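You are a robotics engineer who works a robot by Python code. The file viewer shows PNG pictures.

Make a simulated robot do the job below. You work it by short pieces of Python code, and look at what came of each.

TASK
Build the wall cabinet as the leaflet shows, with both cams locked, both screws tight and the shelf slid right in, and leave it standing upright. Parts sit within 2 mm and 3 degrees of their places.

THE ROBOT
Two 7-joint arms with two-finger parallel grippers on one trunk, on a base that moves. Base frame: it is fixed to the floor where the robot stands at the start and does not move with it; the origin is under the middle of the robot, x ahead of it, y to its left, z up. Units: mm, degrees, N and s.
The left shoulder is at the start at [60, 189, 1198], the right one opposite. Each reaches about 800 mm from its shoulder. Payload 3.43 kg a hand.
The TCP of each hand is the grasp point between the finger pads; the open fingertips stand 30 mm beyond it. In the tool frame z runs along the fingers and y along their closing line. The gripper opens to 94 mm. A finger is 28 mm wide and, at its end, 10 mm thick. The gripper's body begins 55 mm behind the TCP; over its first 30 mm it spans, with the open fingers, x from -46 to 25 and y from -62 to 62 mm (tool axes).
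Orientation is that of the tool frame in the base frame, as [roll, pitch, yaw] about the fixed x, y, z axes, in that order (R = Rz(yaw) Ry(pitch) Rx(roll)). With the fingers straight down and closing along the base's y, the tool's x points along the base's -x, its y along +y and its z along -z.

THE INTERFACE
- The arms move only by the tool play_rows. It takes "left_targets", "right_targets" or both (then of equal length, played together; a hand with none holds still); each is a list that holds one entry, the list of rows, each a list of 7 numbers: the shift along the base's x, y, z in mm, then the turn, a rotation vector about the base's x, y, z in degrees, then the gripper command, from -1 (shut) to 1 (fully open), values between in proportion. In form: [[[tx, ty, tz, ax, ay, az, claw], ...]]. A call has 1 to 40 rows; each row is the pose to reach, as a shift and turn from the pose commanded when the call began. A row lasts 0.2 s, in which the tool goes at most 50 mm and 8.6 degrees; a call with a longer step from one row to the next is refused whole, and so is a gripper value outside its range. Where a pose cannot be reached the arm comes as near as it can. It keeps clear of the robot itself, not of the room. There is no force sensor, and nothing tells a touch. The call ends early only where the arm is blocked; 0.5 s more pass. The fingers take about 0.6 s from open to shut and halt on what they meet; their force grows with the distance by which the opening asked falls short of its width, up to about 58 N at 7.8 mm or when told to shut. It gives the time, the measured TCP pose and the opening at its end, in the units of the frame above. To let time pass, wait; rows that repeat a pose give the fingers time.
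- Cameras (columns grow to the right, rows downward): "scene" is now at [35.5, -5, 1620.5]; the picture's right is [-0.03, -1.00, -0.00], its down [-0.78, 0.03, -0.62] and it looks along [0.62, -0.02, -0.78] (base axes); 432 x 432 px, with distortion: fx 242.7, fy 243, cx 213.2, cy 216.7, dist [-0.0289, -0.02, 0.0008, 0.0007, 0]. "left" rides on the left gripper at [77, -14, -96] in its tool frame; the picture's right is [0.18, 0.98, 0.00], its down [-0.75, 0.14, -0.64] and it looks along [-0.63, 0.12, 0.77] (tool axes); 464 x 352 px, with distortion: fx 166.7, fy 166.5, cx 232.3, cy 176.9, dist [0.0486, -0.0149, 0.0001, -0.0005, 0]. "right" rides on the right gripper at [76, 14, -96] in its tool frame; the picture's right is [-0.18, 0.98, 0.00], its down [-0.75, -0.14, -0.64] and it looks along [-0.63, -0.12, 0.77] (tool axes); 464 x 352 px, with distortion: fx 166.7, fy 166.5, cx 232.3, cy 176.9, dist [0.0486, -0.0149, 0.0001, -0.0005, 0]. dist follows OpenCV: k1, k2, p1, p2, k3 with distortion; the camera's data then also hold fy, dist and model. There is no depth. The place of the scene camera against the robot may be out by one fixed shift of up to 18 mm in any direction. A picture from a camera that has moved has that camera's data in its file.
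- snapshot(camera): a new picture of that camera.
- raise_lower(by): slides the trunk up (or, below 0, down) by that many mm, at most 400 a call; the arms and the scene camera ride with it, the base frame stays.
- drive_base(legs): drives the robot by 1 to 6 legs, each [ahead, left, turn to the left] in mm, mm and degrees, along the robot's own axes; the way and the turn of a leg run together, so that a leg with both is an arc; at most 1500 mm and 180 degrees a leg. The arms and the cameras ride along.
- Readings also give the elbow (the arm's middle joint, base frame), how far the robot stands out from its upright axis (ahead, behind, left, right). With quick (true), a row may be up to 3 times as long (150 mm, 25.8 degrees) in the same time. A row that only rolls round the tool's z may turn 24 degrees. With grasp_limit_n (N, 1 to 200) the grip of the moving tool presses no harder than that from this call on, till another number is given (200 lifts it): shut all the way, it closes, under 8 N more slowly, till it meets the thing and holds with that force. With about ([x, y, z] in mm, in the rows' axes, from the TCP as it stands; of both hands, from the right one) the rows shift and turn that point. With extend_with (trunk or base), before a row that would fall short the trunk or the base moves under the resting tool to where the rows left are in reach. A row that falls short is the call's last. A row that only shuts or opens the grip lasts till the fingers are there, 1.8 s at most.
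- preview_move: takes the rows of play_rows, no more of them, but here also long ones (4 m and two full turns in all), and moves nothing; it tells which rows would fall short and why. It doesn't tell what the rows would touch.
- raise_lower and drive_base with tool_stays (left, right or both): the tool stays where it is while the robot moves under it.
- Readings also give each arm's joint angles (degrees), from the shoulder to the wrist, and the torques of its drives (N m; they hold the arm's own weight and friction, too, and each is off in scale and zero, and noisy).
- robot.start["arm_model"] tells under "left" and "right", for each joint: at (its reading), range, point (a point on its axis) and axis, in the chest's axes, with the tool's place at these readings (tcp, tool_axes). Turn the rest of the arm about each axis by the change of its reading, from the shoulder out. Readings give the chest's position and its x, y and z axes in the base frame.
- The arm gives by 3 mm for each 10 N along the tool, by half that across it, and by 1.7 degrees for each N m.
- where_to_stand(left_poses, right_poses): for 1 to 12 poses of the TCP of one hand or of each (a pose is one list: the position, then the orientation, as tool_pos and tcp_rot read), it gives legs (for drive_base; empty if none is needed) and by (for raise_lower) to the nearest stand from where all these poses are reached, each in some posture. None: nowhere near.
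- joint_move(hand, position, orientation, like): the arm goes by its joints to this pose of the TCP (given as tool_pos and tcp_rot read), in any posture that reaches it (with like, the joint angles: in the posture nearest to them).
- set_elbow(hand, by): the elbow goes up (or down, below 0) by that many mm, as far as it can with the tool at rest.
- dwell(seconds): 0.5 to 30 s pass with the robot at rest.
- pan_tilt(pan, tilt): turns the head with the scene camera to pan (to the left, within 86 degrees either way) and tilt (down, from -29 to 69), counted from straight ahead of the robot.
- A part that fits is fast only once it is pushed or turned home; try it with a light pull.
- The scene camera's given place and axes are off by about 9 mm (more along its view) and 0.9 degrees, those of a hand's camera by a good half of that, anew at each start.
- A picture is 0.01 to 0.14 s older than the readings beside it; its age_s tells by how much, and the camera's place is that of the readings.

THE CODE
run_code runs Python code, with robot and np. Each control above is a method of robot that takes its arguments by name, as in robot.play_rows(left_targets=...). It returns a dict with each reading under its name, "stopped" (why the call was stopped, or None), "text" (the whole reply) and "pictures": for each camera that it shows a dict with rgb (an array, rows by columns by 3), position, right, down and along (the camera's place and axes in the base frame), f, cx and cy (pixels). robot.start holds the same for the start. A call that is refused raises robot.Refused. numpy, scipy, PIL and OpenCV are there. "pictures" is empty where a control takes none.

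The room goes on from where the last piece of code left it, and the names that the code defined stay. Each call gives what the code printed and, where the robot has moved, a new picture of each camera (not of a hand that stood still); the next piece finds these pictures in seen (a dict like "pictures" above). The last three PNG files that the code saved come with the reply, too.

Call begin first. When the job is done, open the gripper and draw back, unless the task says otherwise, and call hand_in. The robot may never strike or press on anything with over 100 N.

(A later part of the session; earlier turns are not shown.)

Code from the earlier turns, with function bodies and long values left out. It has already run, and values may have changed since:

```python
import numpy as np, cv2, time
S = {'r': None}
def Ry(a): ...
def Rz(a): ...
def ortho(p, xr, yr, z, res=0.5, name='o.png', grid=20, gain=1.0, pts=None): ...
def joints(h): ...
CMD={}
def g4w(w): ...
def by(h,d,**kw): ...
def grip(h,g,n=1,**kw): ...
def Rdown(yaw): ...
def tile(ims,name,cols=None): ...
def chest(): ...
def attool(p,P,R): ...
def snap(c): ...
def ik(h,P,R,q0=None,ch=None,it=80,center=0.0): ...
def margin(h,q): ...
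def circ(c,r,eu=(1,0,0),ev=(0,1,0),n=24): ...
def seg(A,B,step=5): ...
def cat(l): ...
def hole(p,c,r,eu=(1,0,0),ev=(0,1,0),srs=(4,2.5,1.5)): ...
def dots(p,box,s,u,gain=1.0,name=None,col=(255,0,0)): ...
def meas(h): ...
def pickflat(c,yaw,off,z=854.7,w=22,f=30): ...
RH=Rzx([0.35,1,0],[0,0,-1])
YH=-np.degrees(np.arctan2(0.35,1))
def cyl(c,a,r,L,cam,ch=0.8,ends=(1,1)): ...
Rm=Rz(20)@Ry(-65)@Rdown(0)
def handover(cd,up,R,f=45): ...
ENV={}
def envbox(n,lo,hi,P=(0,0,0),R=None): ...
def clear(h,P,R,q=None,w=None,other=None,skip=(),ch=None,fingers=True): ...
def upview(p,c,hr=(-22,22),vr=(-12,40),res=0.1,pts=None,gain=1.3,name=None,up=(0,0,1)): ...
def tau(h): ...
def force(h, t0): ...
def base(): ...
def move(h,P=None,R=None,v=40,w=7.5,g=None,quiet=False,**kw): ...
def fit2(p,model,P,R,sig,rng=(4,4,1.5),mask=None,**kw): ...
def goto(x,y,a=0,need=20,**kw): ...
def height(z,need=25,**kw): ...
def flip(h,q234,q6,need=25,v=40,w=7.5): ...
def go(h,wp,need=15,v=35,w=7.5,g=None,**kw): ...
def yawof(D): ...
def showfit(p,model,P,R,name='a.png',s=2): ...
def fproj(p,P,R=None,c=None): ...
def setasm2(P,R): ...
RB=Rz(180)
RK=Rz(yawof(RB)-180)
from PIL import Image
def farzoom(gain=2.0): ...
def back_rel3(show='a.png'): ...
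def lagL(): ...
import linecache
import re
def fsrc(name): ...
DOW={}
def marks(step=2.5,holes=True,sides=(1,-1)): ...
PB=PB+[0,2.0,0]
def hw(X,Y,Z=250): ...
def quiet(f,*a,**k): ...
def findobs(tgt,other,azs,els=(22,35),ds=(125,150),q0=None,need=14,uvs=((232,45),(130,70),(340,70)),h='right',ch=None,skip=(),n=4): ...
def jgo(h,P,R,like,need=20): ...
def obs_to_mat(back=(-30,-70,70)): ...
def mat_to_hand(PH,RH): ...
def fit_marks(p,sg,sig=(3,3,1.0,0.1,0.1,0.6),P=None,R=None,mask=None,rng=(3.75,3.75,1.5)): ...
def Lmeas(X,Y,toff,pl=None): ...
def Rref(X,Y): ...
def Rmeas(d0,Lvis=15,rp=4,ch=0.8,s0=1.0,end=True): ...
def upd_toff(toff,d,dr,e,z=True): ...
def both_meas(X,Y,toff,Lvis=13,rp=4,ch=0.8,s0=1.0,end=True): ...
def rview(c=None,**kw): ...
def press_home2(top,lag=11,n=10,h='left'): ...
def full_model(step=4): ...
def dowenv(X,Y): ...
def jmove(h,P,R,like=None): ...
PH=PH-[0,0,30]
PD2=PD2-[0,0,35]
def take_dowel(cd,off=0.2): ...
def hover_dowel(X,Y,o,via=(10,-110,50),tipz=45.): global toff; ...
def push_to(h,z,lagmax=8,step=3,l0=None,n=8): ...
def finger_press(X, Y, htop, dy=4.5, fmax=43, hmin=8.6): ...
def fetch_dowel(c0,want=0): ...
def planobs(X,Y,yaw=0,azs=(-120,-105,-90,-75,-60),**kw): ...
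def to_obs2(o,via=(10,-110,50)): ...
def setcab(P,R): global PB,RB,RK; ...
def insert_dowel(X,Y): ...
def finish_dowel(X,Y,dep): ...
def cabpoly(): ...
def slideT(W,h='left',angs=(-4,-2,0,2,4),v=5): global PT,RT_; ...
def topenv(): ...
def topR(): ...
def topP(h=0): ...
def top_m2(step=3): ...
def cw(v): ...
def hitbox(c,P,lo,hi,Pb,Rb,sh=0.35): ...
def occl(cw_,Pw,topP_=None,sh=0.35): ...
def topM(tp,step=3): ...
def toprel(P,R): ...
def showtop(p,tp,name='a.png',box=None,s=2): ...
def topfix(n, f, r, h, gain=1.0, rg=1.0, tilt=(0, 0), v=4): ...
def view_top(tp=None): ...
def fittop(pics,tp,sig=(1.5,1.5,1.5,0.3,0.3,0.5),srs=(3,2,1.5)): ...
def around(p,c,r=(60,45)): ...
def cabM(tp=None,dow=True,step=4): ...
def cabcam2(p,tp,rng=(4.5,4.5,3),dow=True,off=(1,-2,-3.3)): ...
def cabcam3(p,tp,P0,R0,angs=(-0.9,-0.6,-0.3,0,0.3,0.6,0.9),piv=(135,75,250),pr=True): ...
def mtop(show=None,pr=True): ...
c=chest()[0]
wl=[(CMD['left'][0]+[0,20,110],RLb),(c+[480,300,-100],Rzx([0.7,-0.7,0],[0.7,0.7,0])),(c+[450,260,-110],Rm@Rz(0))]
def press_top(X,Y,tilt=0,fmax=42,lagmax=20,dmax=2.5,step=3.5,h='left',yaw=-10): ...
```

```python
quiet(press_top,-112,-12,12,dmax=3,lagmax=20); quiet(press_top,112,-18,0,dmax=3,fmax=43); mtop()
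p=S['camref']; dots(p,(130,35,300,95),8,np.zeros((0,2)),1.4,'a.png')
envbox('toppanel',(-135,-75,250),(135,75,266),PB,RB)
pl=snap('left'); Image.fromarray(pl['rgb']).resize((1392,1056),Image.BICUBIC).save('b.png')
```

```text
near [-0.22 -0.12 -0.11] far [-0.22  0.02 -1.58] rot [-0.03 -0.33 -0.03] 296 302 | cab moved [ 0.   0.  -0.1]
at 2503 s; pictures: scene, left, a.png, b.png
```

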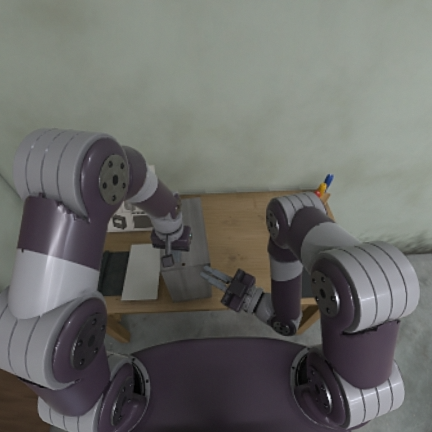

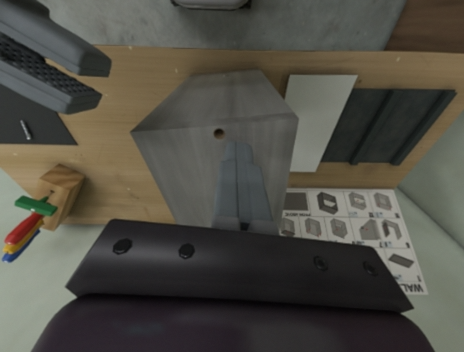

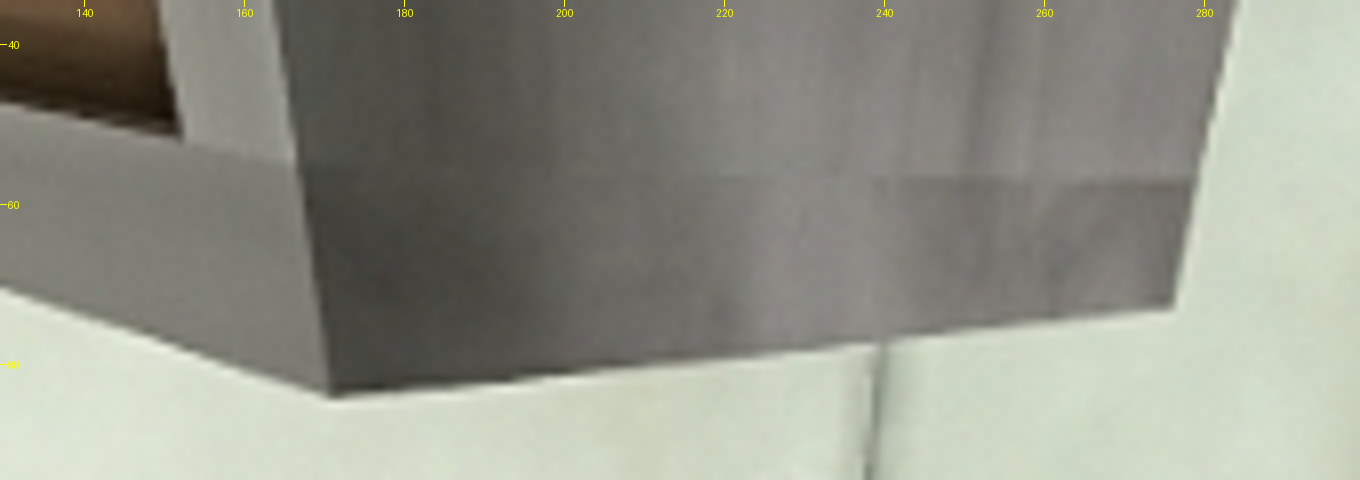

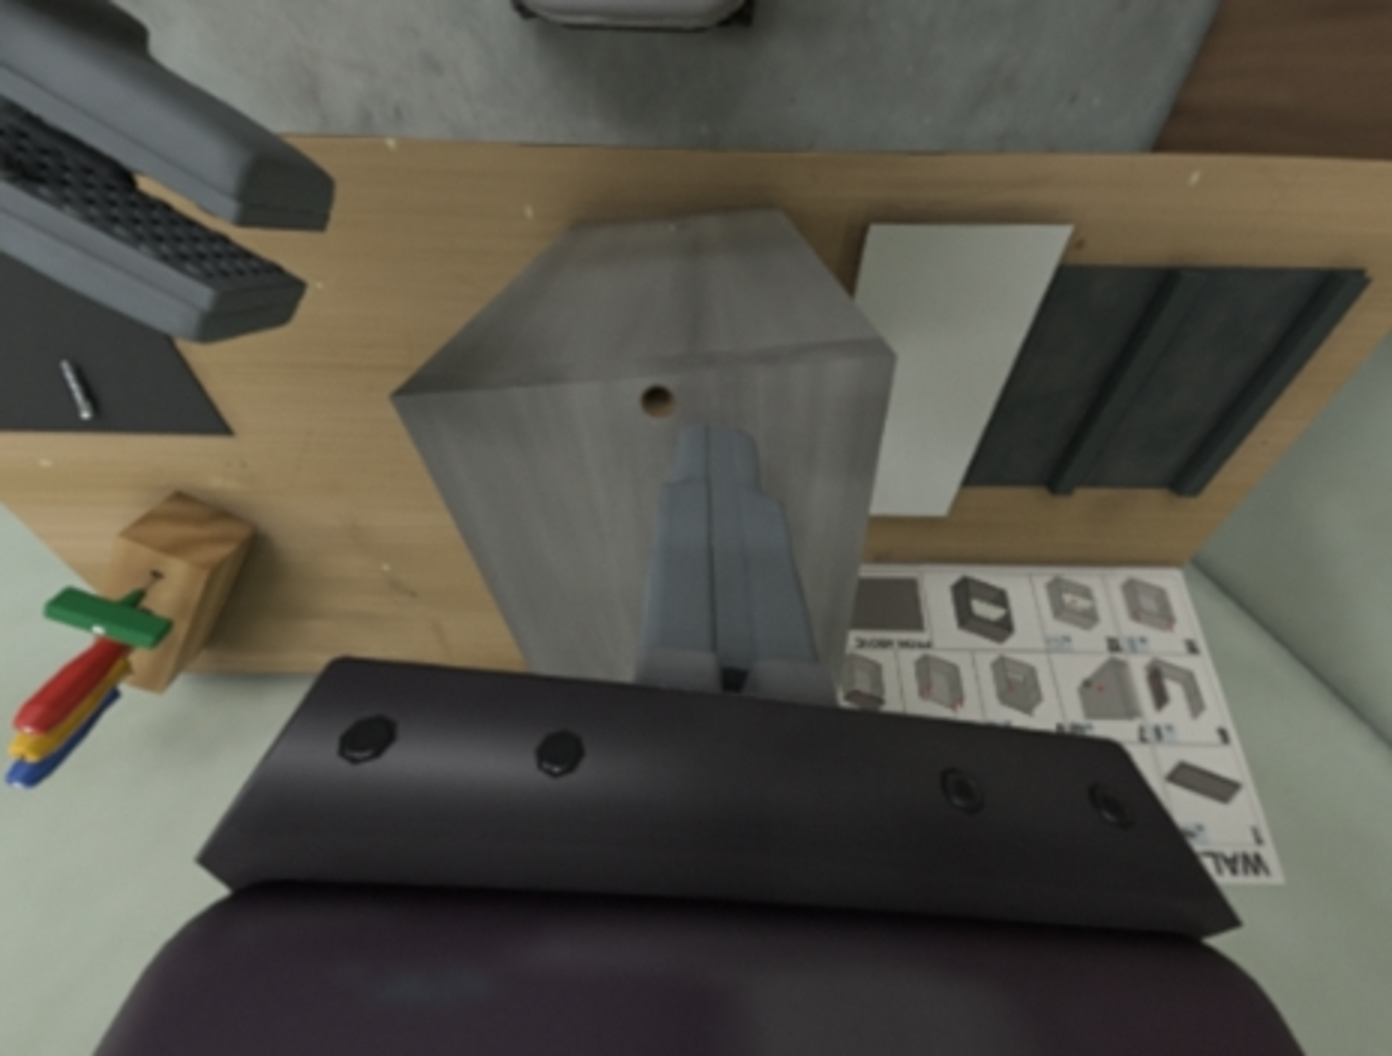

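```python
for n in ['stroke','twist','st','axlag','two','lv','get_red','red_top','over_hole','drop_in','to_tools']: fsrc(n)
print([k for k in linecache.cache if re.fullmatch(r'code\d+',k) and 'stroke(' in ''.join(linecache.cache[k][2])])
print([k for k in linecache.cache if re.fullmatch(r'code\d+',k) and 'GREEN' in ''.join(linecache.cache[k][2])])
```

```text
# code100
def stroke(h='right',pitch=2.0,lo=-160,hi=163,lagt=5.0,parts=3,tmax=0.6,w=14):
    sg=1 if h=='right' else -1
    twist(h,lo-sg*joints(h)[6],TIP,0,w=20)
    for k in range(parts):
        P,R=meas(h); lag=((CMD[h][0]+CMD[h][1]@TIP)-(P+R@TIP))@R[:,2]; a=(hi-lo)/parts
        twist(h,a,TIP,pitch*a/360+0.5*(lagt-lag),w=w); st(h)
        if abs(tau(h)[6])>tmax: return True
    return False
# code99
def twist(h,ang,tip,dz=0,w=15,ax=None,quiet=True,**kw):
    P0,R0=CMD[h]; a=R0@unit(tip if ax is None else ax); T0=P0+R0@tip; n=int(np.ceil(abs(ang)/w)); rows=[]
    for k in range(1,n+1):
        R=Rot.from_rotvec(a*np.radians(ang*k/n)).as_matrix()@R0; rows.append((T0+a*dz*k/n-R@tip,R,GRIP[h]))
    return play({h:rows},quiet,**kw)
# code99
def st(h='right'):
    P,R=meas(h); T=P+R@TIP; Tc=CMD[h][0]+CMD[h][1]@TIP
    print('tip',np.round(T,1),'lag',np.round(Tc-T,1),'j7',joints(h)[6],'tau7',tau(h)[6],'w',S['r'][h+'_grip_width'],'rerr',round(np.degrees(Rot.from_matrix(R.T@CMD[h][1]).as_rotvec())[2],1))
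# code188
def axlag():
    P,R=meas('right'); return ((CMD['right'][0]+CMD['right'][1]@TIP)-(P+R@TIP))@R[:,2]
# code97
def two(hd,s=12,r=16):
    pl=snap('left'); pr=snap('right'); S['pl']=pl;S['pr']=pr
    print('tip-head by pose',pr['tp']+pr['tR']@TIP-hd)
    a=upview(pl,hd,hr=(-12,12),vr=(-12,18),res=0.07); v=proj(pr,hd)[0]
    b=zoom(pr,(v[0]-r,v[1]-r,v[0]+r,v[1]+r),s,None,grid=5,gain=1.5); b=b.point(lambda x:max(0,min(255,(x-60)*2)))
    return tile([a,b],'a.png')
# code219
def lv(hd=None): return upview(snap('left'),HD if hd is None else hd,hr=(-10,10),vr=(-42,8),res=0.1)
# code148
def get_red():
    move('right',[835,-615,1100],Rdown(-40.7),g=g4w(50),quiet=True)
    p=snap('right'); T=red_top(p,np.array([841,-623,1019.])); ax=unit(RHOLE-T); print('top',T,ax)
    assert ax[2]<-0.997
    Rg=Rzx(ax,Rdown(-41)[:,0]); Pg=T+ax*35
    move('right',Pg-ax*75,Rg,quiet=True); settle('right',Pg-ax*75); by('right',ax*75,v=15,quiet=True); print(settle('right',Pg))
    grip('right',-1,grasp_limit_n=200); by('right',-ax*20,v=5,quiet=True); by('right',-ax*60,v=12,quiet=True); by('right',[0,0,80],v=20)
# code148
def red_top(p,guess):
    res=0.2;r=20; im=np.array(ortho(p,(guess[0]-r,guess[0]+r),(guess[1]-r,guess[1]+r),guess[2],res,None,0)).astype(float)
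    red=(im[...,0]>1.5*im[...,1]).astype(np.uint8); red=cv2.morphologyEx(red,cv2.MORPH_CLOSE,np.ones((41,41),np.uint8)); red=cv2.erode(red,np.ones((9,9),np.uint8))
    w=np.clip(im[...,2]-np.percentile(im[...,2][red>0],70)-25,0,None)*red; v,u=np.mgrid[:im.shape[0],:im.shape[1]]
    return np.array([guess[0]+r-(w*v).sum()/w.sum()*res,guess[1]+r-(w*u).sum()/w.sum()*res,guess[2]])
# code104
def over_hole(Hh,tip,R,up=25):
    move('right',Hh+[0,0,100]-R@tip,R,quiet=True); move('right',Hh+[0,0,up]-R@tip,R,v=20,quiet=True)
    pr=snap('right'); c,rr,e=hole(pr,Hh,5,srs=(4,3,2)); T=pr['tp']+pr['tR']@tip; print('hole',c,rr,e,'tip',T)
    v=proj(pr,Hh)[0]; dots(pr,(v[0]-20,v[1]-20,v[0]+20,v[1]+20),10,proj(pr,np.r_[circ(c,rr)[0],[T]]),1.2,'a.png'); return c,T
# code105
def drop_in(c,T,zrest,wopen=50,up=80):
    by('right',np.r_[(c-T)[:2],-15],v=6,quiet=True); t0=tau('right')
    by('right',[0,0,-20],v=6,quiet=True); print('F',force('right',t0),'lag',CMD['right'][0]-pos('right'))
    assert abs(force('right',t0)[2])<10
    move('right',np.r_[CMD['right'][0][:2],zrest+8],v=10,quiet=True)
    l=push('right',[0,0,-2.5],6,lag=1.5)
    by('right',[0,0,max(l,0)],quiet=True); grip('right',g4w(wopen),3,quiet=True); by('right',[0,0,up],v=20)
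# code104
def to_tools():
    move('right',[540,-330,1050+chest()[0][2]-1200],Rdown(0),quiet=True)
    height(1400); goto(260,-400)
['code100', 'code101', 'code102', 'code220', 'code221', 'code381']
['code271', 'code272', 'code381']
at 2503 s; pictures: none, as the robot has not moved
```

```python
go('left',[(CMD['left'][0]+[0,0,60],None),(np.array([530,-20,1225.]),Rdown(0))],g=g4w(26),need=10)
P,R=CMD['right']; c=chest()[0]
go('right',[(P+[0,-90,20],R),(c+[446,-100,-150],Rm)],need=15)
height(1380); goto(237,-380)
jgo('right',PD2,Rdown(0),[0,10,20,115,0,35,0])
go('right',[(np.array([650,-590,900.]),Rdown(0))],g=g4w(60))
p=snap('right'); i1=ortho(p,(595,675),(-610,-570),828.5,0.1,None,10,1.5)
go('right',[(np.array([610,-590,905.]),Rdown(0)),(np.array([625,-585,905.]),Rdown(90)),(np.array([634,-570,885.]),Rdown(90))])
p2=snap('right'); i2=ortho(p2,(595,675),(-610,-570),828.5,0.1,None,10,1.5); tile([i1,i2],'a.png')
```

```text
(42.4, 'toppanel') margin 14 [ -7.  12.  19. 108.  -0.  41.   7.] 
t=2505.2 left: pos [ 527.6  -19.6 1226.4] err [-2.4  0.4  1.4] rerr [ 0.1 -0.1 -0.5] w 26.3 q [ -6.  11.  20. 109.  -0.  41.   7.] 
(44.6, 'toppanel') margin 10 [ -7.  17.  40. 126. -13. -69.  -1.] 
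t=2507.7 right: pos [ 567.2 -267.3 1188.7] err [-3. -1.  1.] rerr [0.  0.1 0.3] w 8.8 q [ -7.  16.  41. 127. -14. -68.  -1.] 
chest [ 124. -165. 1380.] None [] L [ 528.  -20. 1268.] R [ 569. -267. 1231.]
base [ 239.3 -385.9   -0.7] None [] L [ 647. -237. 1268.] R [ 688. -485. 1231.]
jclear (85.9, 'tools')
t=2513.6 right: pos [ 603.2 -572.9 1195.7] err [0.2 0.1 0.7] rerr [ 0.   0.1 -0.2] w 8.8 q [ -0.  15.  21. 121.   0.  23.   0.] 
(23.0, 'tools') margin 28 [ 2. 70. 28. 79.  1.  3. -4.] 
t=2516.5 right: pos [ 651.3 -591.   899.6] err [ 1.3 -1.  -0.4] rerr [ 0.1  0.2 -0.2] w 59.9 q [ 2. 70. 29. 78.  1.  3. -4.] 
(17.0, 'mat') margin 52 [ -1.  72.  31.  77. -27.  -0. -63.] 
t=2520.5 right: pos [ 635.1 -570.3  886. ] err [ 1.1 -0.3  1. ] rerr [0.2 0.  0.1] w 59.9 q [ -1.  71.  31.  78. -43.  -0. -46.]
at 2521 s; pictures: scene, right, left, a.png
```

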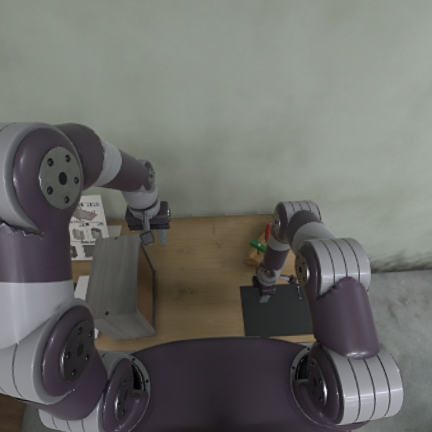

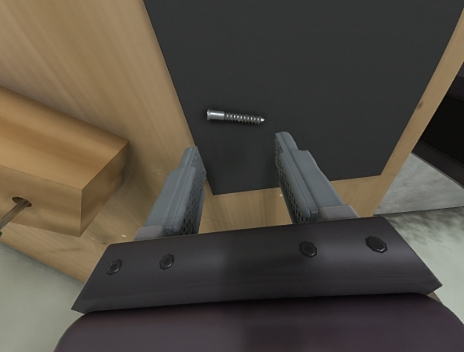

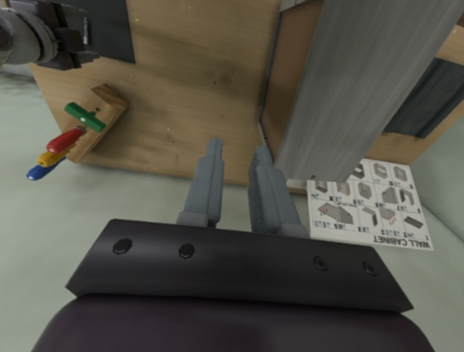

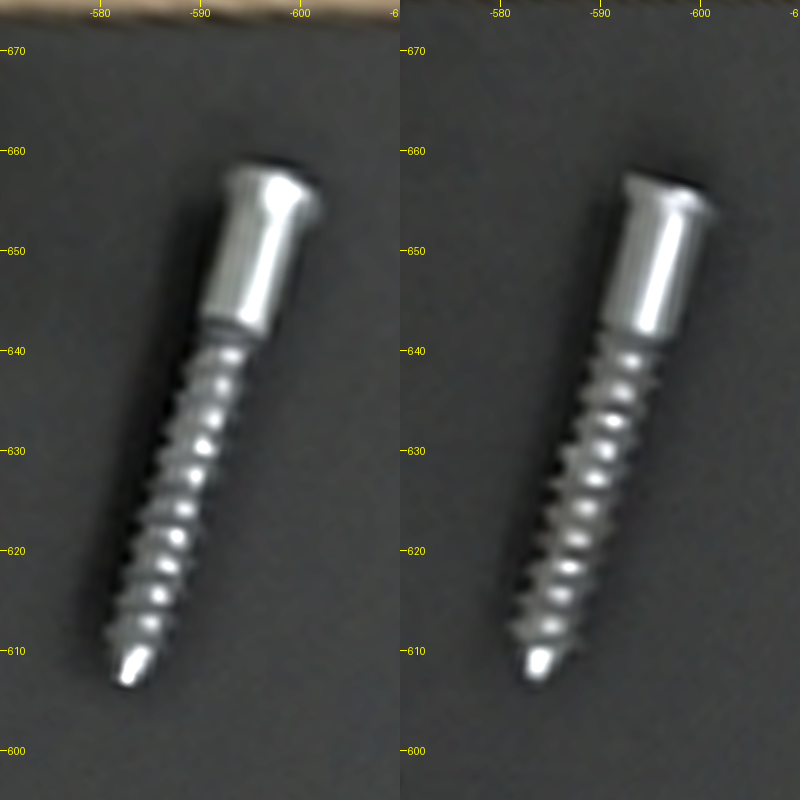

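```python
go('right',[(np.array([625,-585,905.]),Rdown(40)),(np.array([620,-587,900.]),Rdown(-15))],g=g4w(22),need=10)
cS=np.array([632.3,-590.1]); p1=pickflat(cS,-15.3,12,z=854.3,f=200); cb=p1['tR'].T@(np.r_[cS,828.5]-p1['tp']); print(cb)
mat_to_hand(PH,RH)
go('left',[(np.array([630,-200,1290.]),Rdown(YH))],g=g4w(26))
def show_screw(cb):
    pr=snap('right'); cd=pr['tp']+pr['tR']@[cb[0],0,cb[2]]
    move('left',cd+[0,0,39+25],Rdown(YH),g=g4w(26),quiet=True)
    pl=snap('left'); pr=snap('right'); cd=pr['tp']+pr['tR']@[cb[0],0,cb[2]]; hd=cd+[0,0,25]
    u=fproj(pl,np.r_[circ(hd,5)[0],cyl(cd+[0,0,12],np.array([0,0,1.]),3.5,20,pl['position'],0,(0,0))[0]]); m=u.mean(0)
    tile([dots(pl,(m[0]-18,m[1]-18,m[0]+18,m[1]+18),14,u,1.3),dots(pl,(m[0]-18,m[1]-18,m[0]+18,m[1]+18),14,u[:0],1.3)],'a.png'); return cd
cd=show_screw(cb); print(cd)
```

```text
(19.2, 'mat') margin 55 [ 2. 66. 36. 79. -2. -2. 14.] 
t=2524.0 right: pos [ 619.9 -586.2  900.5] err [-0.1  0.8  0.5] rerr [ 0.1  0.1 -0.1] w 22.0 q [ 2. 58. 52. 68.  3.  2.  9.] 
t=2527.4 right: pos [ 622.  -587.3  854.8] err [-0.3 -0.2 -0.2] rerr [0.1 0.1 0.3] w 5.1 q [ 2. 68. 52. 57.  2.  4. 11.] 
t=2528.4 right: pos [ 621.  -587.6  896.9] err [-1.3 -0.4  1.9] rerr [0.1 0.1 0.3] w 5.1 q [ 2. 58. 54. 64.  2.  4. 11.] 
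[-11.35   0.6   25.87]
jclear (83.4, 'tools')
t=2532.8 right: pos [ 683.  -482.8 1225.7] err [0.  0.2 0.7] rerr [-0.2  0.1 -0.1] w 5.4 q [ -8.   6.  55. 118. -13. -65.  -0.] 
(40.4, 'hand') margin 23 [-17.  32.  64.  88. -55. -92.  -3.] 
t=2535.0 right: pos [ 611.9 -309.1 1195.8] err [-2.2 -0.6  1.8] rerr [ 0.2  0.2 -0.1] w 5.4 q [-17.  32.  62.  90. -54. -93.  -4.] 
(45.6, 'hand') margin 11 [ -1.   5.  20. 111.  -0.  44. -18.] 
t=2536.1 left: pos [ 630.1 -199.3 1290.4] err [0.1 0.7 0.4] rerr [ 0.2 -0.2 -0.1] w 26.3 q [ -0.   5.  20. 112.  -0.  44. -18.] 
[ 620.92 -284.9  1206.8 ]
at 2537 s; pictures: scene, right, left, a.png
```

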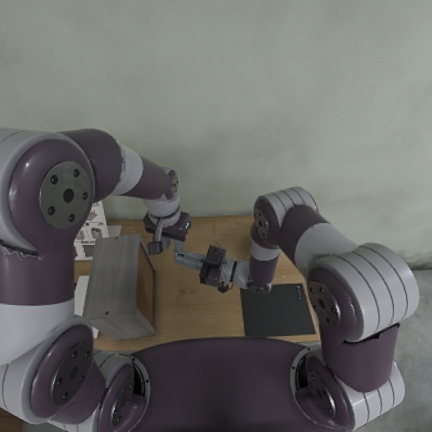

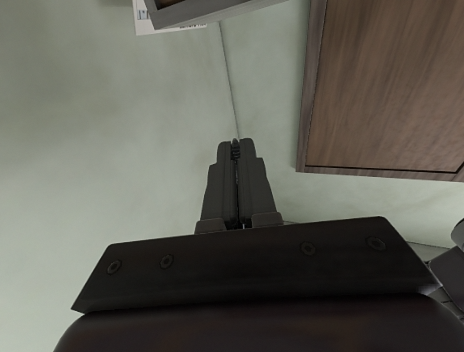

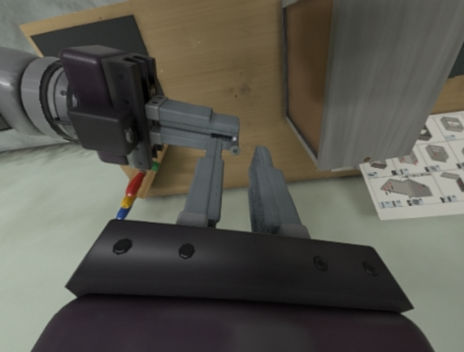

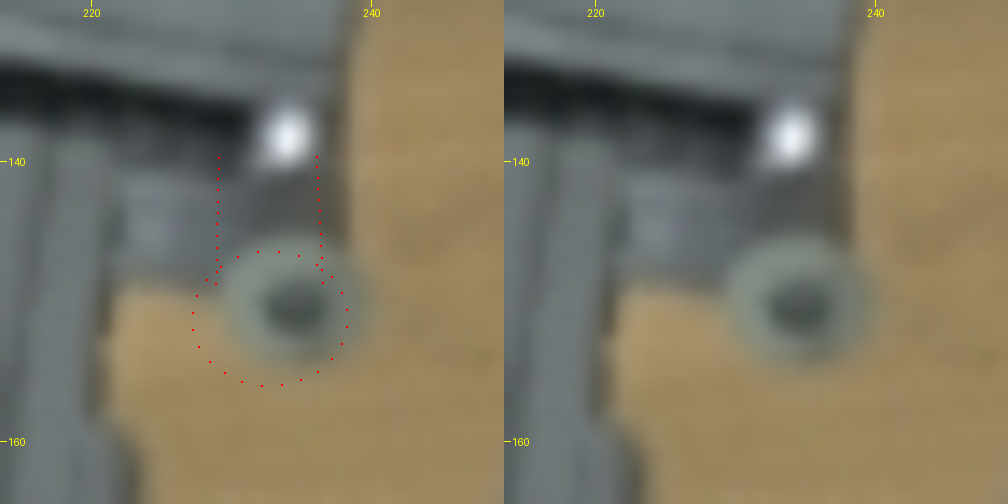

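```python
handover(cd+RH[:,2]*1.5,39,Rdown(YH),f=200)
pr=snap('right'); Pl,Rl=meas('left'); i1=upview(pr,Pl+Rl@[0,0,45],hr=(-20,20),vr=(-25,25),res=0.08,gain=1.6)
go('left',[(np.array([640,-160,1275.]),Rdown(0))],need=5)
SCR={}
def tmarks(step=2.5,r=5.0):
    def m(c):
        l=[seg((-135,s*75,266),(135,s*75,266),step) for s in(-1,1)]+[seg((s*135,-75,266),(s*135,75,266),step) for s in(-1,1)]
        l+=[circ((X,-5,266),r,n=24) for X in(-127,127) if X not in SCR]
        return cat(l)
    return m
hl=cw((-127,-5,266)); go('left',[(hl+[-5,0,64+40],Rdown(0))])
pl=snap('left'); P,R,i=fit2(pl,tmarks(),PB,RB,(4,4,0.7,0.1,0.1,1.5),(7.5,7.5,0.75)); print(P-PB,yawof(R@RB.T),i,hole(pl,P+R@[-127,-5,266],5,srs=(2,1.5)),P+R@[-127,-5,266])
showfit(pl,tmarks(),P,R,'b.png'); i1.save('a.png')
```

```text
left-target [0.18 0.1  0.97]
t=2540.3 left: pos [ 621.1 -282.6 1246.8] err [-1.4  1.5  0.7] rerr [-0.  0. -0.] w 8.2 q [-15.   9.  24. 111.  -0.  36.  -4.] 
left w 8.2
(39.7, 'hand') margin 13 [  6.   8.  21. 109.  -0.  42.  -6.] 
t=2543.5 left: pos [ 640.5 -157.8 1273.5] err [ 0.5  2.2 -1.5] rerr [ 0.1  0.1 -0.3] w 8.2 q [  7.   8.  21. 109.  -0.  42.  -6.] 
(74.0, 'toppanel') margin 8 [ 17.  37.  16.  80.  -0.  47. -17.] 
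t=2545.5 left: pos [ 752.2  -57.7 1206.6] err [1.8 0.4 0.1] rerr [ 0.1  0.1 -0.3] w 8.2 q [ 18.  38.  16.  79.  -0.  47. -17.] 
[ 1.77  1.61 -1.38] 0.6275182476456834 {'n': 135, 'inl': 135, 'med': 0.1, 'sd': array([0.4 , 0.39, 0.2 , 0.1 , 0.09, 0.09])} (array([ 757.26,  -55.47, 1101.1 ]), np.float64(4.746503230845077), 0.09787874754866266) [ 757.11  -55.14 1101.1 ]
at 2546 s; pictures: scene, right, left, b.png, a.png
```

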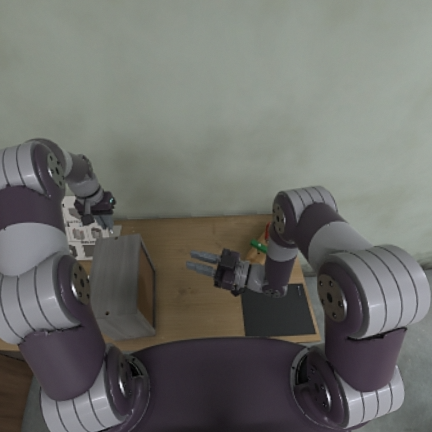

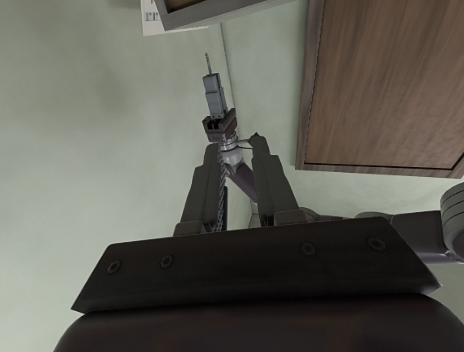

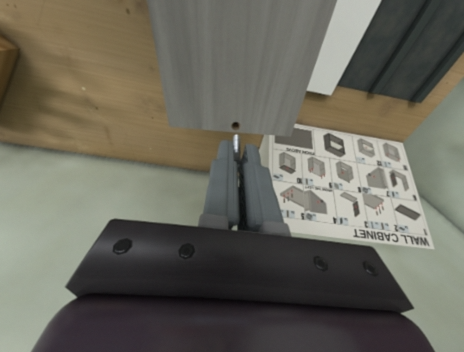

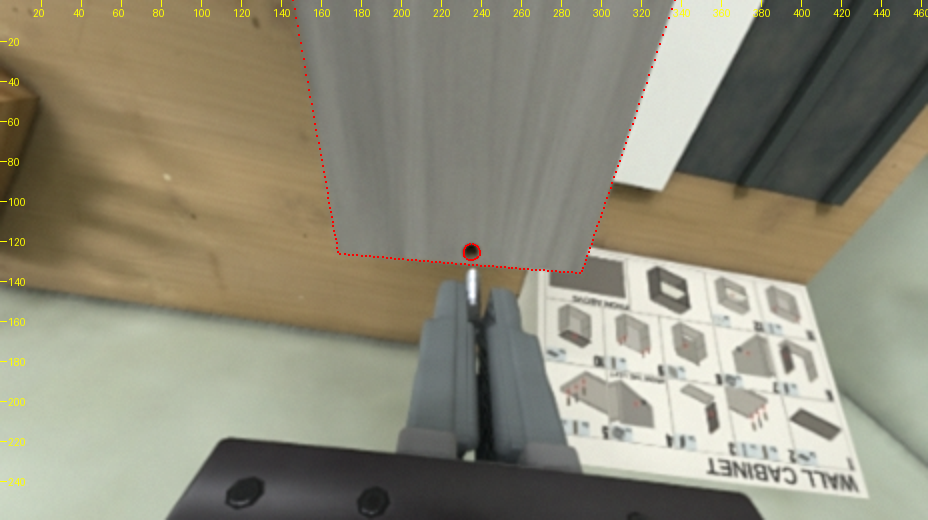

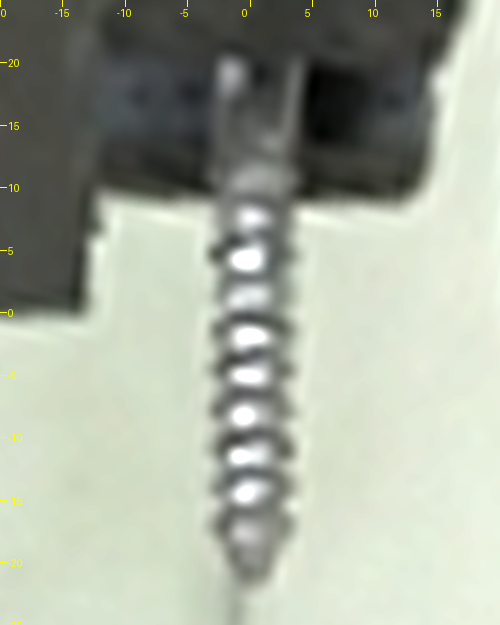

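```python
setcab(P,R); envbox('toppanel',(-135,-75,250),(135,75,266),PB,RB)
for k in list(ENV):
    if k.startswith('dow'): ENV.pop(k)
DOW_=dict(DOW); DOW.clear()
hl=cw((-127,-5,266)); Pq=hl+[0,0,48]; q=ik('left',Pq,Rdown(0),joints('left'),center=10)[0]
ob=findobs(hl+[0,0,10],(Pq,Rdown(0),q,26),(-110,-95,-80),els=(18,28),ds=(135,160),q0=np.array([-21,71,42,47,-41,-65,143.]))
o=ob[0]; to_obs2(o)
move('left',hl+[0,0,65+14],v=8,quiet=True)
def screw_views(X,name='a.png',toff=(0,0.4,65)):
    pl=snap('left'); pr=snap('right'); h0=cw((X,-5,266))
    P,R,i=fit2(pl,tmarks(),PB,RB,(3,3,0.7,0.1,0.1,1),(3,3,0.75)); hL=P+R@[X,-5,266]; tL=pl['tp']+pl['tR']@np.array(toff)
    P,R,j=fit2(pr,tmarks(),PB,RB,(3,3,2,0.15,0.15,0.6),(4.5,4.5,4.5)); hR=P+R@[X,-5,266]; S['hR']=hR; S['ref']=pr; S['c']=hR
    print('L tip-hole',(tL-hL).round(1),i['inl'],i['n'],j['inl'],j['n'])
    u=fproj(pl,np.r_[circ(hL,5)[0],circ(tL,0.3,n=6)[0],[hL]]); m=u[-1]
    tile([dots(pl,(m[0]-12,m[1]-10,m[0]+12,m[1]+22),14,u,1.2),upview(pr,hR,hr=(-15,15),vr=(-8,37),pts=np.r_[circ(hR,5)[0],circ(hR+tL-hL,0.3,n=6)[0]])],name); return tL-hL
d=screw_views(-127)
```

```text
PB [631.12 -72.19 836.5 ] -174.5269636296032
   39 (-110, 18, 160) [ 808. -140. 1151.] z [0.4  0.9  0.16] x [-0.9   0.36  0.24] [-31.  85.  22.  36. -38. -70. 126.] (28.8, 'toppanel') (130, 70)
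   36 (-110, 28, 160) [ 811. -136. 1155.] z [ 0.44  0.9  -0.02] x [-0.86  0.42  0.3 ] [-31.  74.  28.  42. -39. -60. 129.] (24.2, 'hand') (130, 70)
   34 (-95, 28, 160) [ 830. -123. 1149.] z [ 0.23  0.97 -0.03] x [-0.9   0.22  0.37] [-28.  99.  -1.  31. -63. -59. 155.] (33.0, 'toppanel') (130, 70)
   34 (-110, 18, 135) [ 811. -117. 1121.] z [ 0.29  0.91 -0.31] x [-0.96  0.29 -0.04] [-31.  80.  17.  39. -65. -44. 129.] (18.6, 'toppanel') (232, 45)
(21.2, 'toppanel') margin 21 [-31.  87.  15.  43. -38. -71. 125.] 
t=2549.8 right: pos [ 807.3 -140.5 1150.5] err [-1.  -0.2 -0.3] rerr [-0.2  0.   0.1] w 4.4 q [-31.  86.  15.  43. -38. -71. 125.] 
L tip-hole [ 0.4  0.8 15.8] 130 132 98 105
at 2551 s; pictures: scene, right, left, a.png
```

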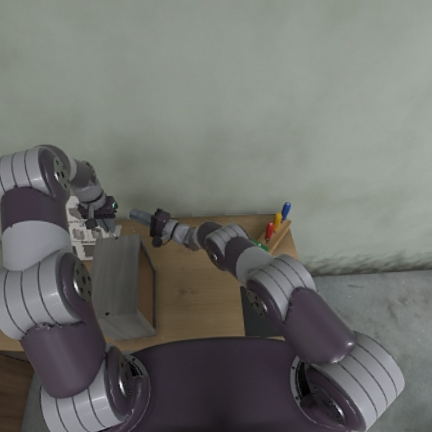

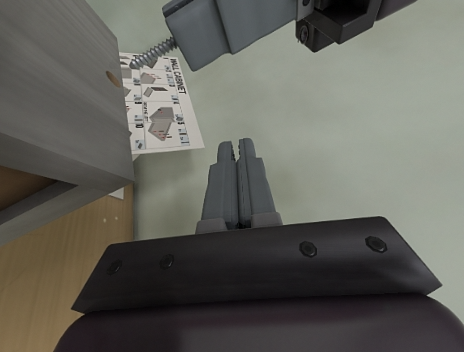

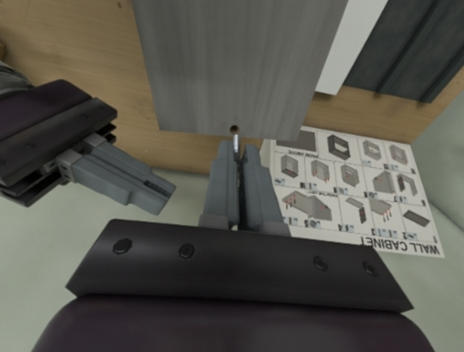

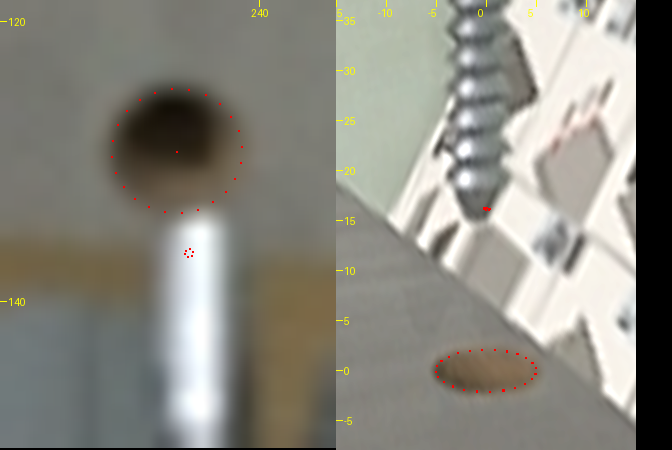

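```python
by('left',[0.3,-0.9,-11],v=4,quiet=True)
d=screw_views(-127,'b.png',(0.9,0.7,65.8))
z0=meas('left')[0][2]-d[2]
z=push_to('left',z0-24,lagmax=2.2,step=2.5,n=14); print('tip depth',z0-z)
rview(hr=(-15,15)).save('a.png')
```

```text
L tip-hole [-1.4  0.4  3.8] 116 116 95 103
[(1168.1, 1.5, 0), (1165.0, 0.9, 2), (1163.2, 1.6, 1), (1161.6, 2.5, 4)]
tip depth 3.724691622250475
at 2554 s; pictures: scene, left, b.png, a.png
```

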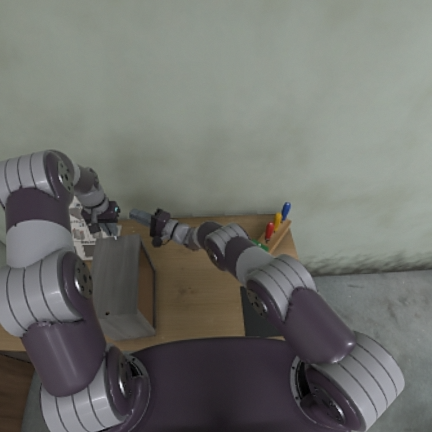

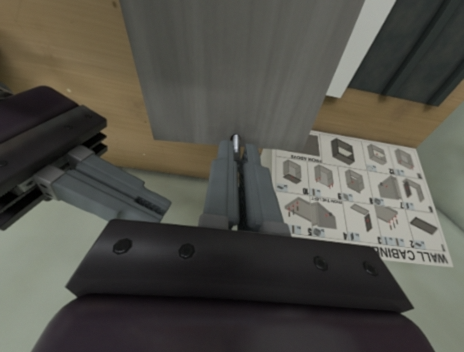

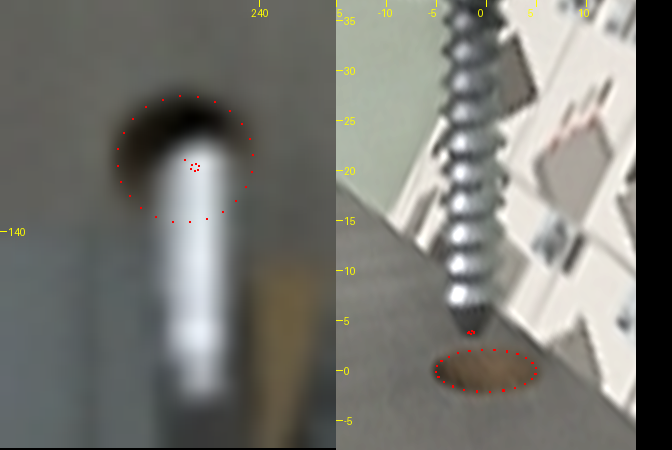

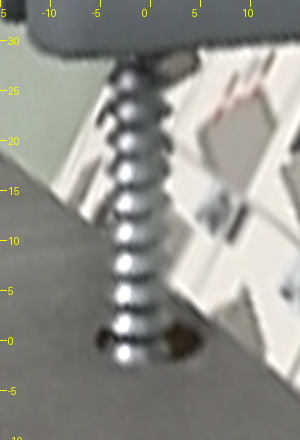

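```python
l0=meas('left')[0][2]-CMD['left'][0][2]-2.5
by('left',[1.4,-0.3,0],v=1,quiet=True); v1=rview(hr=(-15,15))
z=push_to('left',z0-24,lagmax=4.5,step=2.5,n=12,l0=l0); print('tip depth',z0-z)
tile([v1,rview(hr=(-15,15))],'a.png')
```

```text
[(1158.5, 1.9, -1), (1156.5, 2.4, -1), (1153.5, 1.9, -2), (1150.6, 1.5, -1), (1148.5, 1.9, -1), (1147.7, 3.6, 4), (1147.6, 6.0, 11)]
tip depth 17.731793279046087
at 2560 s; pictures: scene, left, a.png
```

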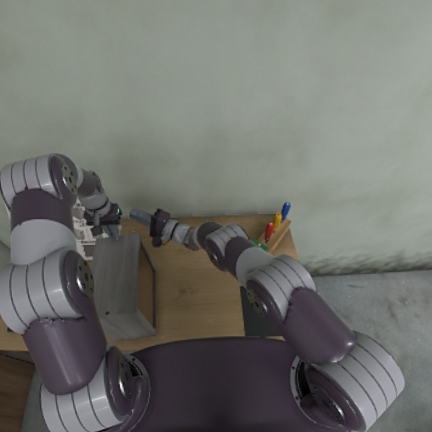

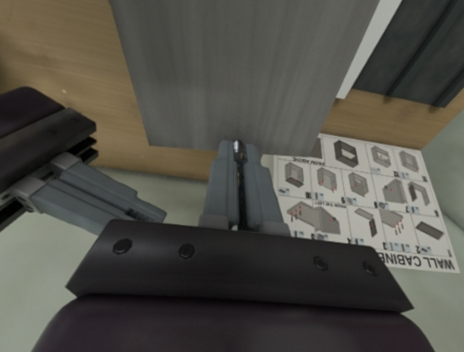

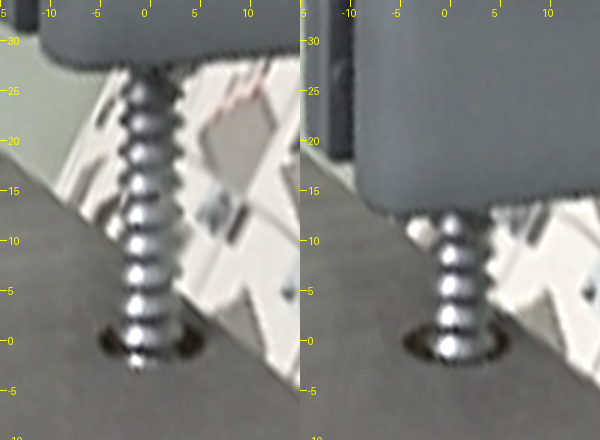

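```python
by('left',[0,0,3.5],v=2,quiet=True); grip('left',g4w(26),3,quiet=True); by('left',[0,0,40],v=10,quiet=True)
SCR[-127]=1; envbox('scrF',(-132,-10,266),(-122,0,300),PB,RB)
rview(hr=(-15,15),vr=(-5,40)) if False else None
v=upview(attool(snap('right'),S['ref']['tp'],S['ref']['tR']),S['c'],hr=(-15,15),vr=(-5,45))
go('left',[(CMD['left'][0]+[0,0,20],None),(np.array([660,-90,1260.]),Rdown(0))],need=10)
obs_to_mat(back=(10,-110,50))
go('right',[(np.array([625,-730,905.]),Rdown(0))],g=g4w(50),need=10)
p=snap('right'); i1=ortho(p,(598,678),(-752,-712),828.5,0.1,None,10,1.5); tile([v,i1],'a.png')
```

```text
(40.5, 'scrF') margin 7 [ 17.  14.  21. 102.  -0.  42. -16.] 
t=2564.1 left: pos [ 661.4  -89.8 1261.6] err [1.4 0.2 1.6] rerr [-0.  -0.3 -0.3] w 26.3 q [ 17.  14.  21. 102.   0.  42. -17.] 
(42.5, 'toppanel') margin 22 [ -7.   4.  59. 116. -14. -64.   0.] 
t=2568.4 right: pos [ 682.5 -483.  1225.2] err [-0.5 -0.   0.2] rerr [-0.   0.2  0.1] w 4.4 q [ -8.   4.  58. 117. -13. -64.   0.] 
jclear (87.1, 'tools')
t=2570.5 right: pos [ 603.1 -571.8 1194.8] err [ 0.1  1.2 -0.2] rerr [ 0.1 -0.1  0. ] w 4.4 q [ -0.  10.  32. 114.   0.  23.  -0.] 
(37.0, 'mat') margin 31 [ 26.  68.  36.  70.   1.   7. -27.] 
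t=2573.0 right: pos [ 625.  -730.7  905.3] err [-0.  -0.7  0.3] rerr [-0. -0.  0.] w 50.1 q [ 26.  67.  36.  70.  -0.   7. -26.]
at 2573 s; pictures: scene, right, left, a.png
```

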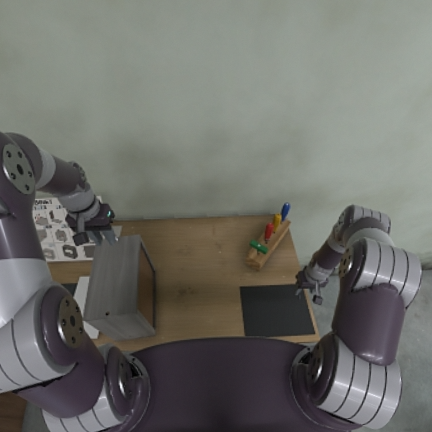

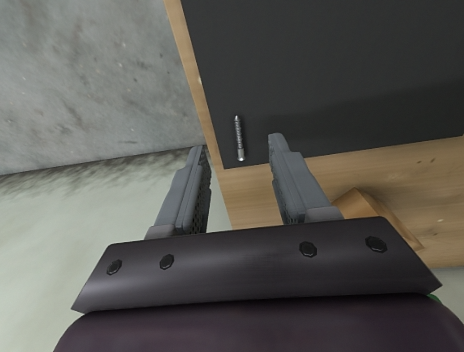

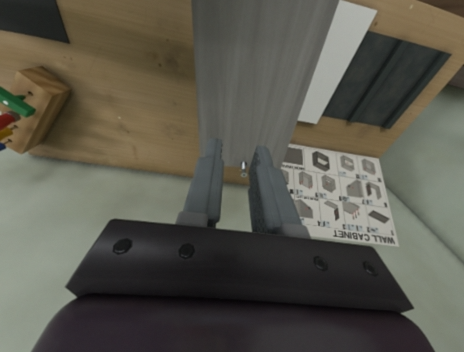

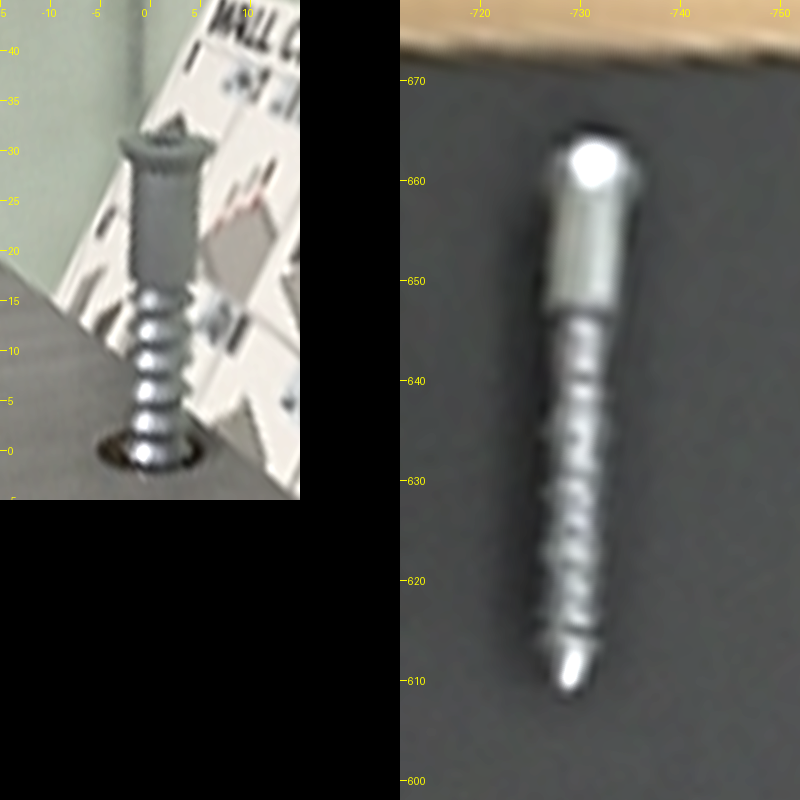

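```python
cS=np.array([635.5,-730.1]); p1=pickflat(cS,-2.6,12,z=854.3,f=200); cb=p1['tR'].T@(np.r_[cS,828.5]-p1['tp']); print(cb)
assert 4<S['r']['right_grip_width']<7
mat_to_hand(PH,RH)
go('left',[(np.array([630,-200,1290.]),Rdown(YH))],g=g4w(26))
b0=base().copy(); goto(30,-350,0); DB=np.r_[base()[:2]-b0[:2],0]
move('right',PH+DB,RH,v=5,quiet=True)
cd=show_screw(cb); print(cd)
```

```text
t=2576.9 right: pos [ 623.2 -729.5  853.9] err [-0.5 -0.7 -0.5] rerr [0.3 0.2 0.2] w 5.3 q [ 25.  78.  34.  61.   1.   7. -24.] 
t=2577.9 right: pos [ 622.6 -729.4  894.6] err [-1.1 -0.6  0.2] rerr [0.2 0.1 0.2] w 5.3 q [ 26.  69.  36.  68.   1.   6. -24.] 
[-12.66  -0.28  24.97]
jclear (84.5, 'tools')
t=2582.5 right: pos [ 682.6 -482.4 1224.5] err [-0.4  0.6 -0.5] rerr [0.  0.1 0.2] w 5.3 q [ -8.   8.  56. 117. -13. -66.  -0.] 
(132.9, 'tools') margin 23 [-16.  33.  64.  87. -55. -92.  -3.] 
t=2584.7 right: pos [ 611.7 -306.7 1195.9] err [-2.4  1.8  1.9] rerr [-0.3  0.1  0.3] w 4.9 q [-17.  32.  64.  87. -55. -92.  -4.] 
(73.5, 'hand') margin 13 [ -1.   5.  22. 111.  -0.  42. -18.] 
t=2586.0 left: pos [ 629.5 -197.6 1290.3] err [-0.5  2.4  0.3] rerr [-0.2  0.1 -0. ] w 26.3 q [  0.   5.  22. 111.   0.  43. -19.] 
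base [  37.8 -349.7   -0.4] None [] L [ 424. -163. 1291.] R [ 407. -273. 1196.]
[ 422.75 -250.2  1205.2 ]
at 2591 s; pictures: scene, right, left, a.png
```

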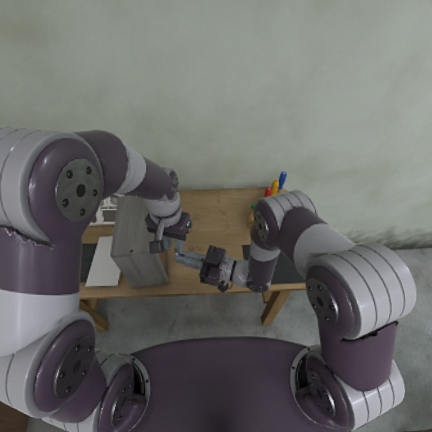

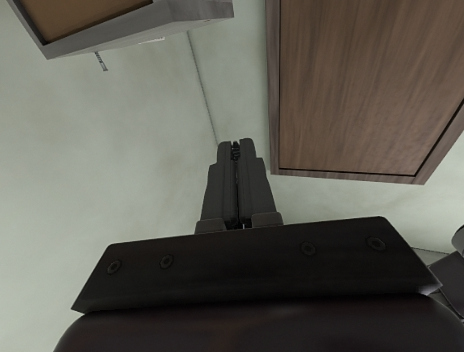

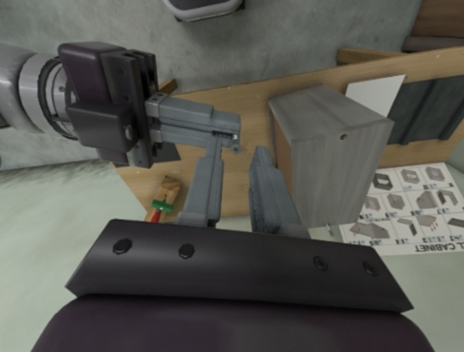

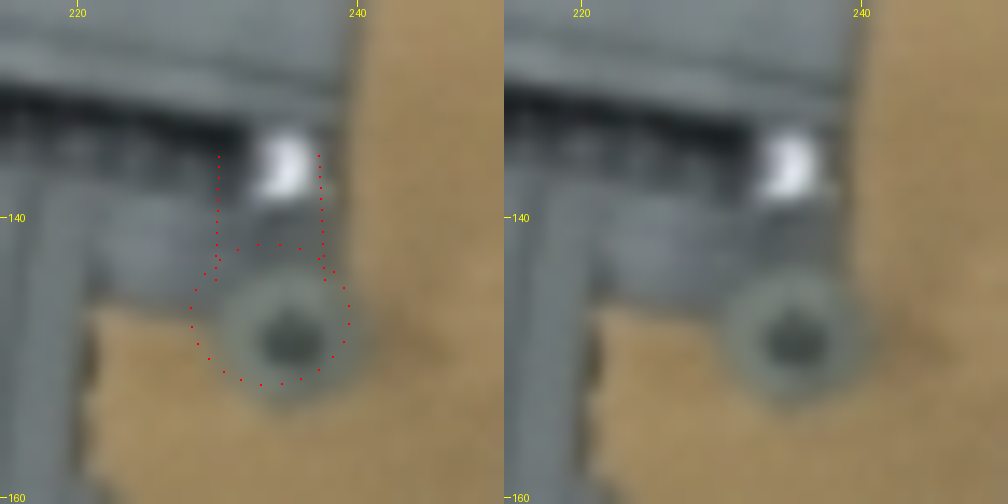

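```python
handover(cd+RH[:,2]*1.3+[1,-0.3,0],39,Rdown(YH),f=200)
pr=snap('right'); Pl,Rl=meas('left'); upview(pr,Pl+Rl@[0,0,45],hr=(-20,20),vr=(-25,25),res=0.08,gain=1.6).save('b.png')
go('left',[(np.array([640,-160,1275.])+DB,Rdown(0))],need=5)
hl=cw((127,-5,266)); go('left',[(hl+[0,0,64+40],Rdown(0))])
pl=snap('left'); P,R,i=fit2(pl,tmarks(),PB,RB,(4,4,0.7,0.1,0.1,1.5),(7.5,7.5,0.75)); print(P-PB,yawof(R@RB.T),i)
def setcab(P,R):
    global PB,RB,RK
    yw=yawof(R); PB=np.r_[P[:2],836.5]; RB=Rz(yw); setasm2(PB,RB); envbox('back',(-124.5,63,0),(124.5,67,256),PB,RB); RK=RB@Rz(180)
    envbox('toppanel',(-135,-75,250),(135,75,266),PB,RB)
    for X in(-127,127):
        ENV.pop(f'scr{X}',None)
        if SCR.get(X,0)==1: envbox(f'scr{X}',(X-5,-10,266),(X+5,0,300),PB,RB)
ENV.pop('scrF'); setcab(P,R)
hl=cw((127,-5,266)); Pq=hl+[0,0,48]; q=ik('left',Pq,Rdown(0),joints('left'),center=10)[0]
ob=findobs(hl+[0,0,10],(Pq,Rdown(0),q,26),(-110,-95),els=(18,28),ds=(145,170),q0=np.array([-21,71,42,47,-41,-65,143.]))
to_obs2(ob[0],via=(-10,-110,40))
move('left',hl+[0,0,65+14],v=8,quiet=True)
d=screw_views(127,toff=(0,0.6,65.5))
```

```text
left-target [ 1.09 -0.32  0.09]
t=2593.2 left: pos [ 425.9 -250.2 1243.7] err [ 1.7 -0.9 -0.5] rerr [ 0.3  0.2 -0.1] w 8.6 q [-15.  11.  26. 108.  -0.  36.  -3.] 
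left w 8.6
(40.0, 'hand') margin 14 [  7.   9.  23. 108.  -0.  41.  -6.] 
t=2596.4 left: pos [ 439.1 -124.7 1274.6] err [ 0.5 -0.8 -0.4] rerr [ 0.1 -0.1  0. ] w 8.6 q [  6.   8.  23. 108.  -0.  41.  -6.] 
(74.0, 'toppanel') margin 15 [ 12.  27.  23.  92.  -0.  38. -11.] 
t=2597.6 left: pos [ 504.4  -81.8 1207.6] err [ 0.2 -2.5  1.1] rerr [-0.  -0.2  0. ] w 8.6 q [ 12.  27.  23.  92.  -0.  38. -11.] 
[ 0.23  0.57 -1.85] -0.10128823171962882 {'n': 124, 'inl': 114, 'med': 0.14, 'sd': array([0.49, 0.46, 0.29, 0.1 , 0.1 , 0.11])}
PB [631.35 -71.62 836.5 ] -174.62825007829375
   35 (-110, 18, 170) [ 552. -173. 1154.] z [0.4  0.9  0.16] x [-0.9   0.36  0.24] [-26.  67.  44.  47. -40. -83. 118.] (26.8, 'toppanel') (130, 70)
   33 (-110, 28, 170) [ 555. -168. 1160.] z [ 0.44  0.9  -0.02] x [-0.86  0.42  0.3 ] [-27.  58.  46.  55. -40. -72. 121.] (24.5, 'hand') (130, 70)
   31 (-95, 28, 170) [ 577. -155. 1154.] z [ 0.23  0.97 -0.03] x [-0.9   0.22  0.37] [-23.  71.  31.  46. -59. -71. 138.] (22.0, 'toppanel') (130, 70)
   30 (-110, 28, 145) [ 563. -147. 1148.] z [ 0.44  0.9  -0.02] x [-0.86  0.42  0.3 ] [-29.  63.  42.  51. -38. -70. 122.] (16.7, 'toppanel') (130, 70)
(18.9, 'toppanel') margin 20 [-26.  73.  30.  60. -40. -86. 115.] 
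t=2601.9 right: pos [ 552.4 -173.3 1152.9] err [-0.  -0.6 -1. ] rerr [-0.1  0.2  0.1] w 4.0 q [-26.  72.  30.  60. -40. -86. 115.] 
L tip-hole [ 0.7  0.3 14.9] 102 113 163 175
at 2604 s; pictures: scene, right, left, b.png, a.png
```

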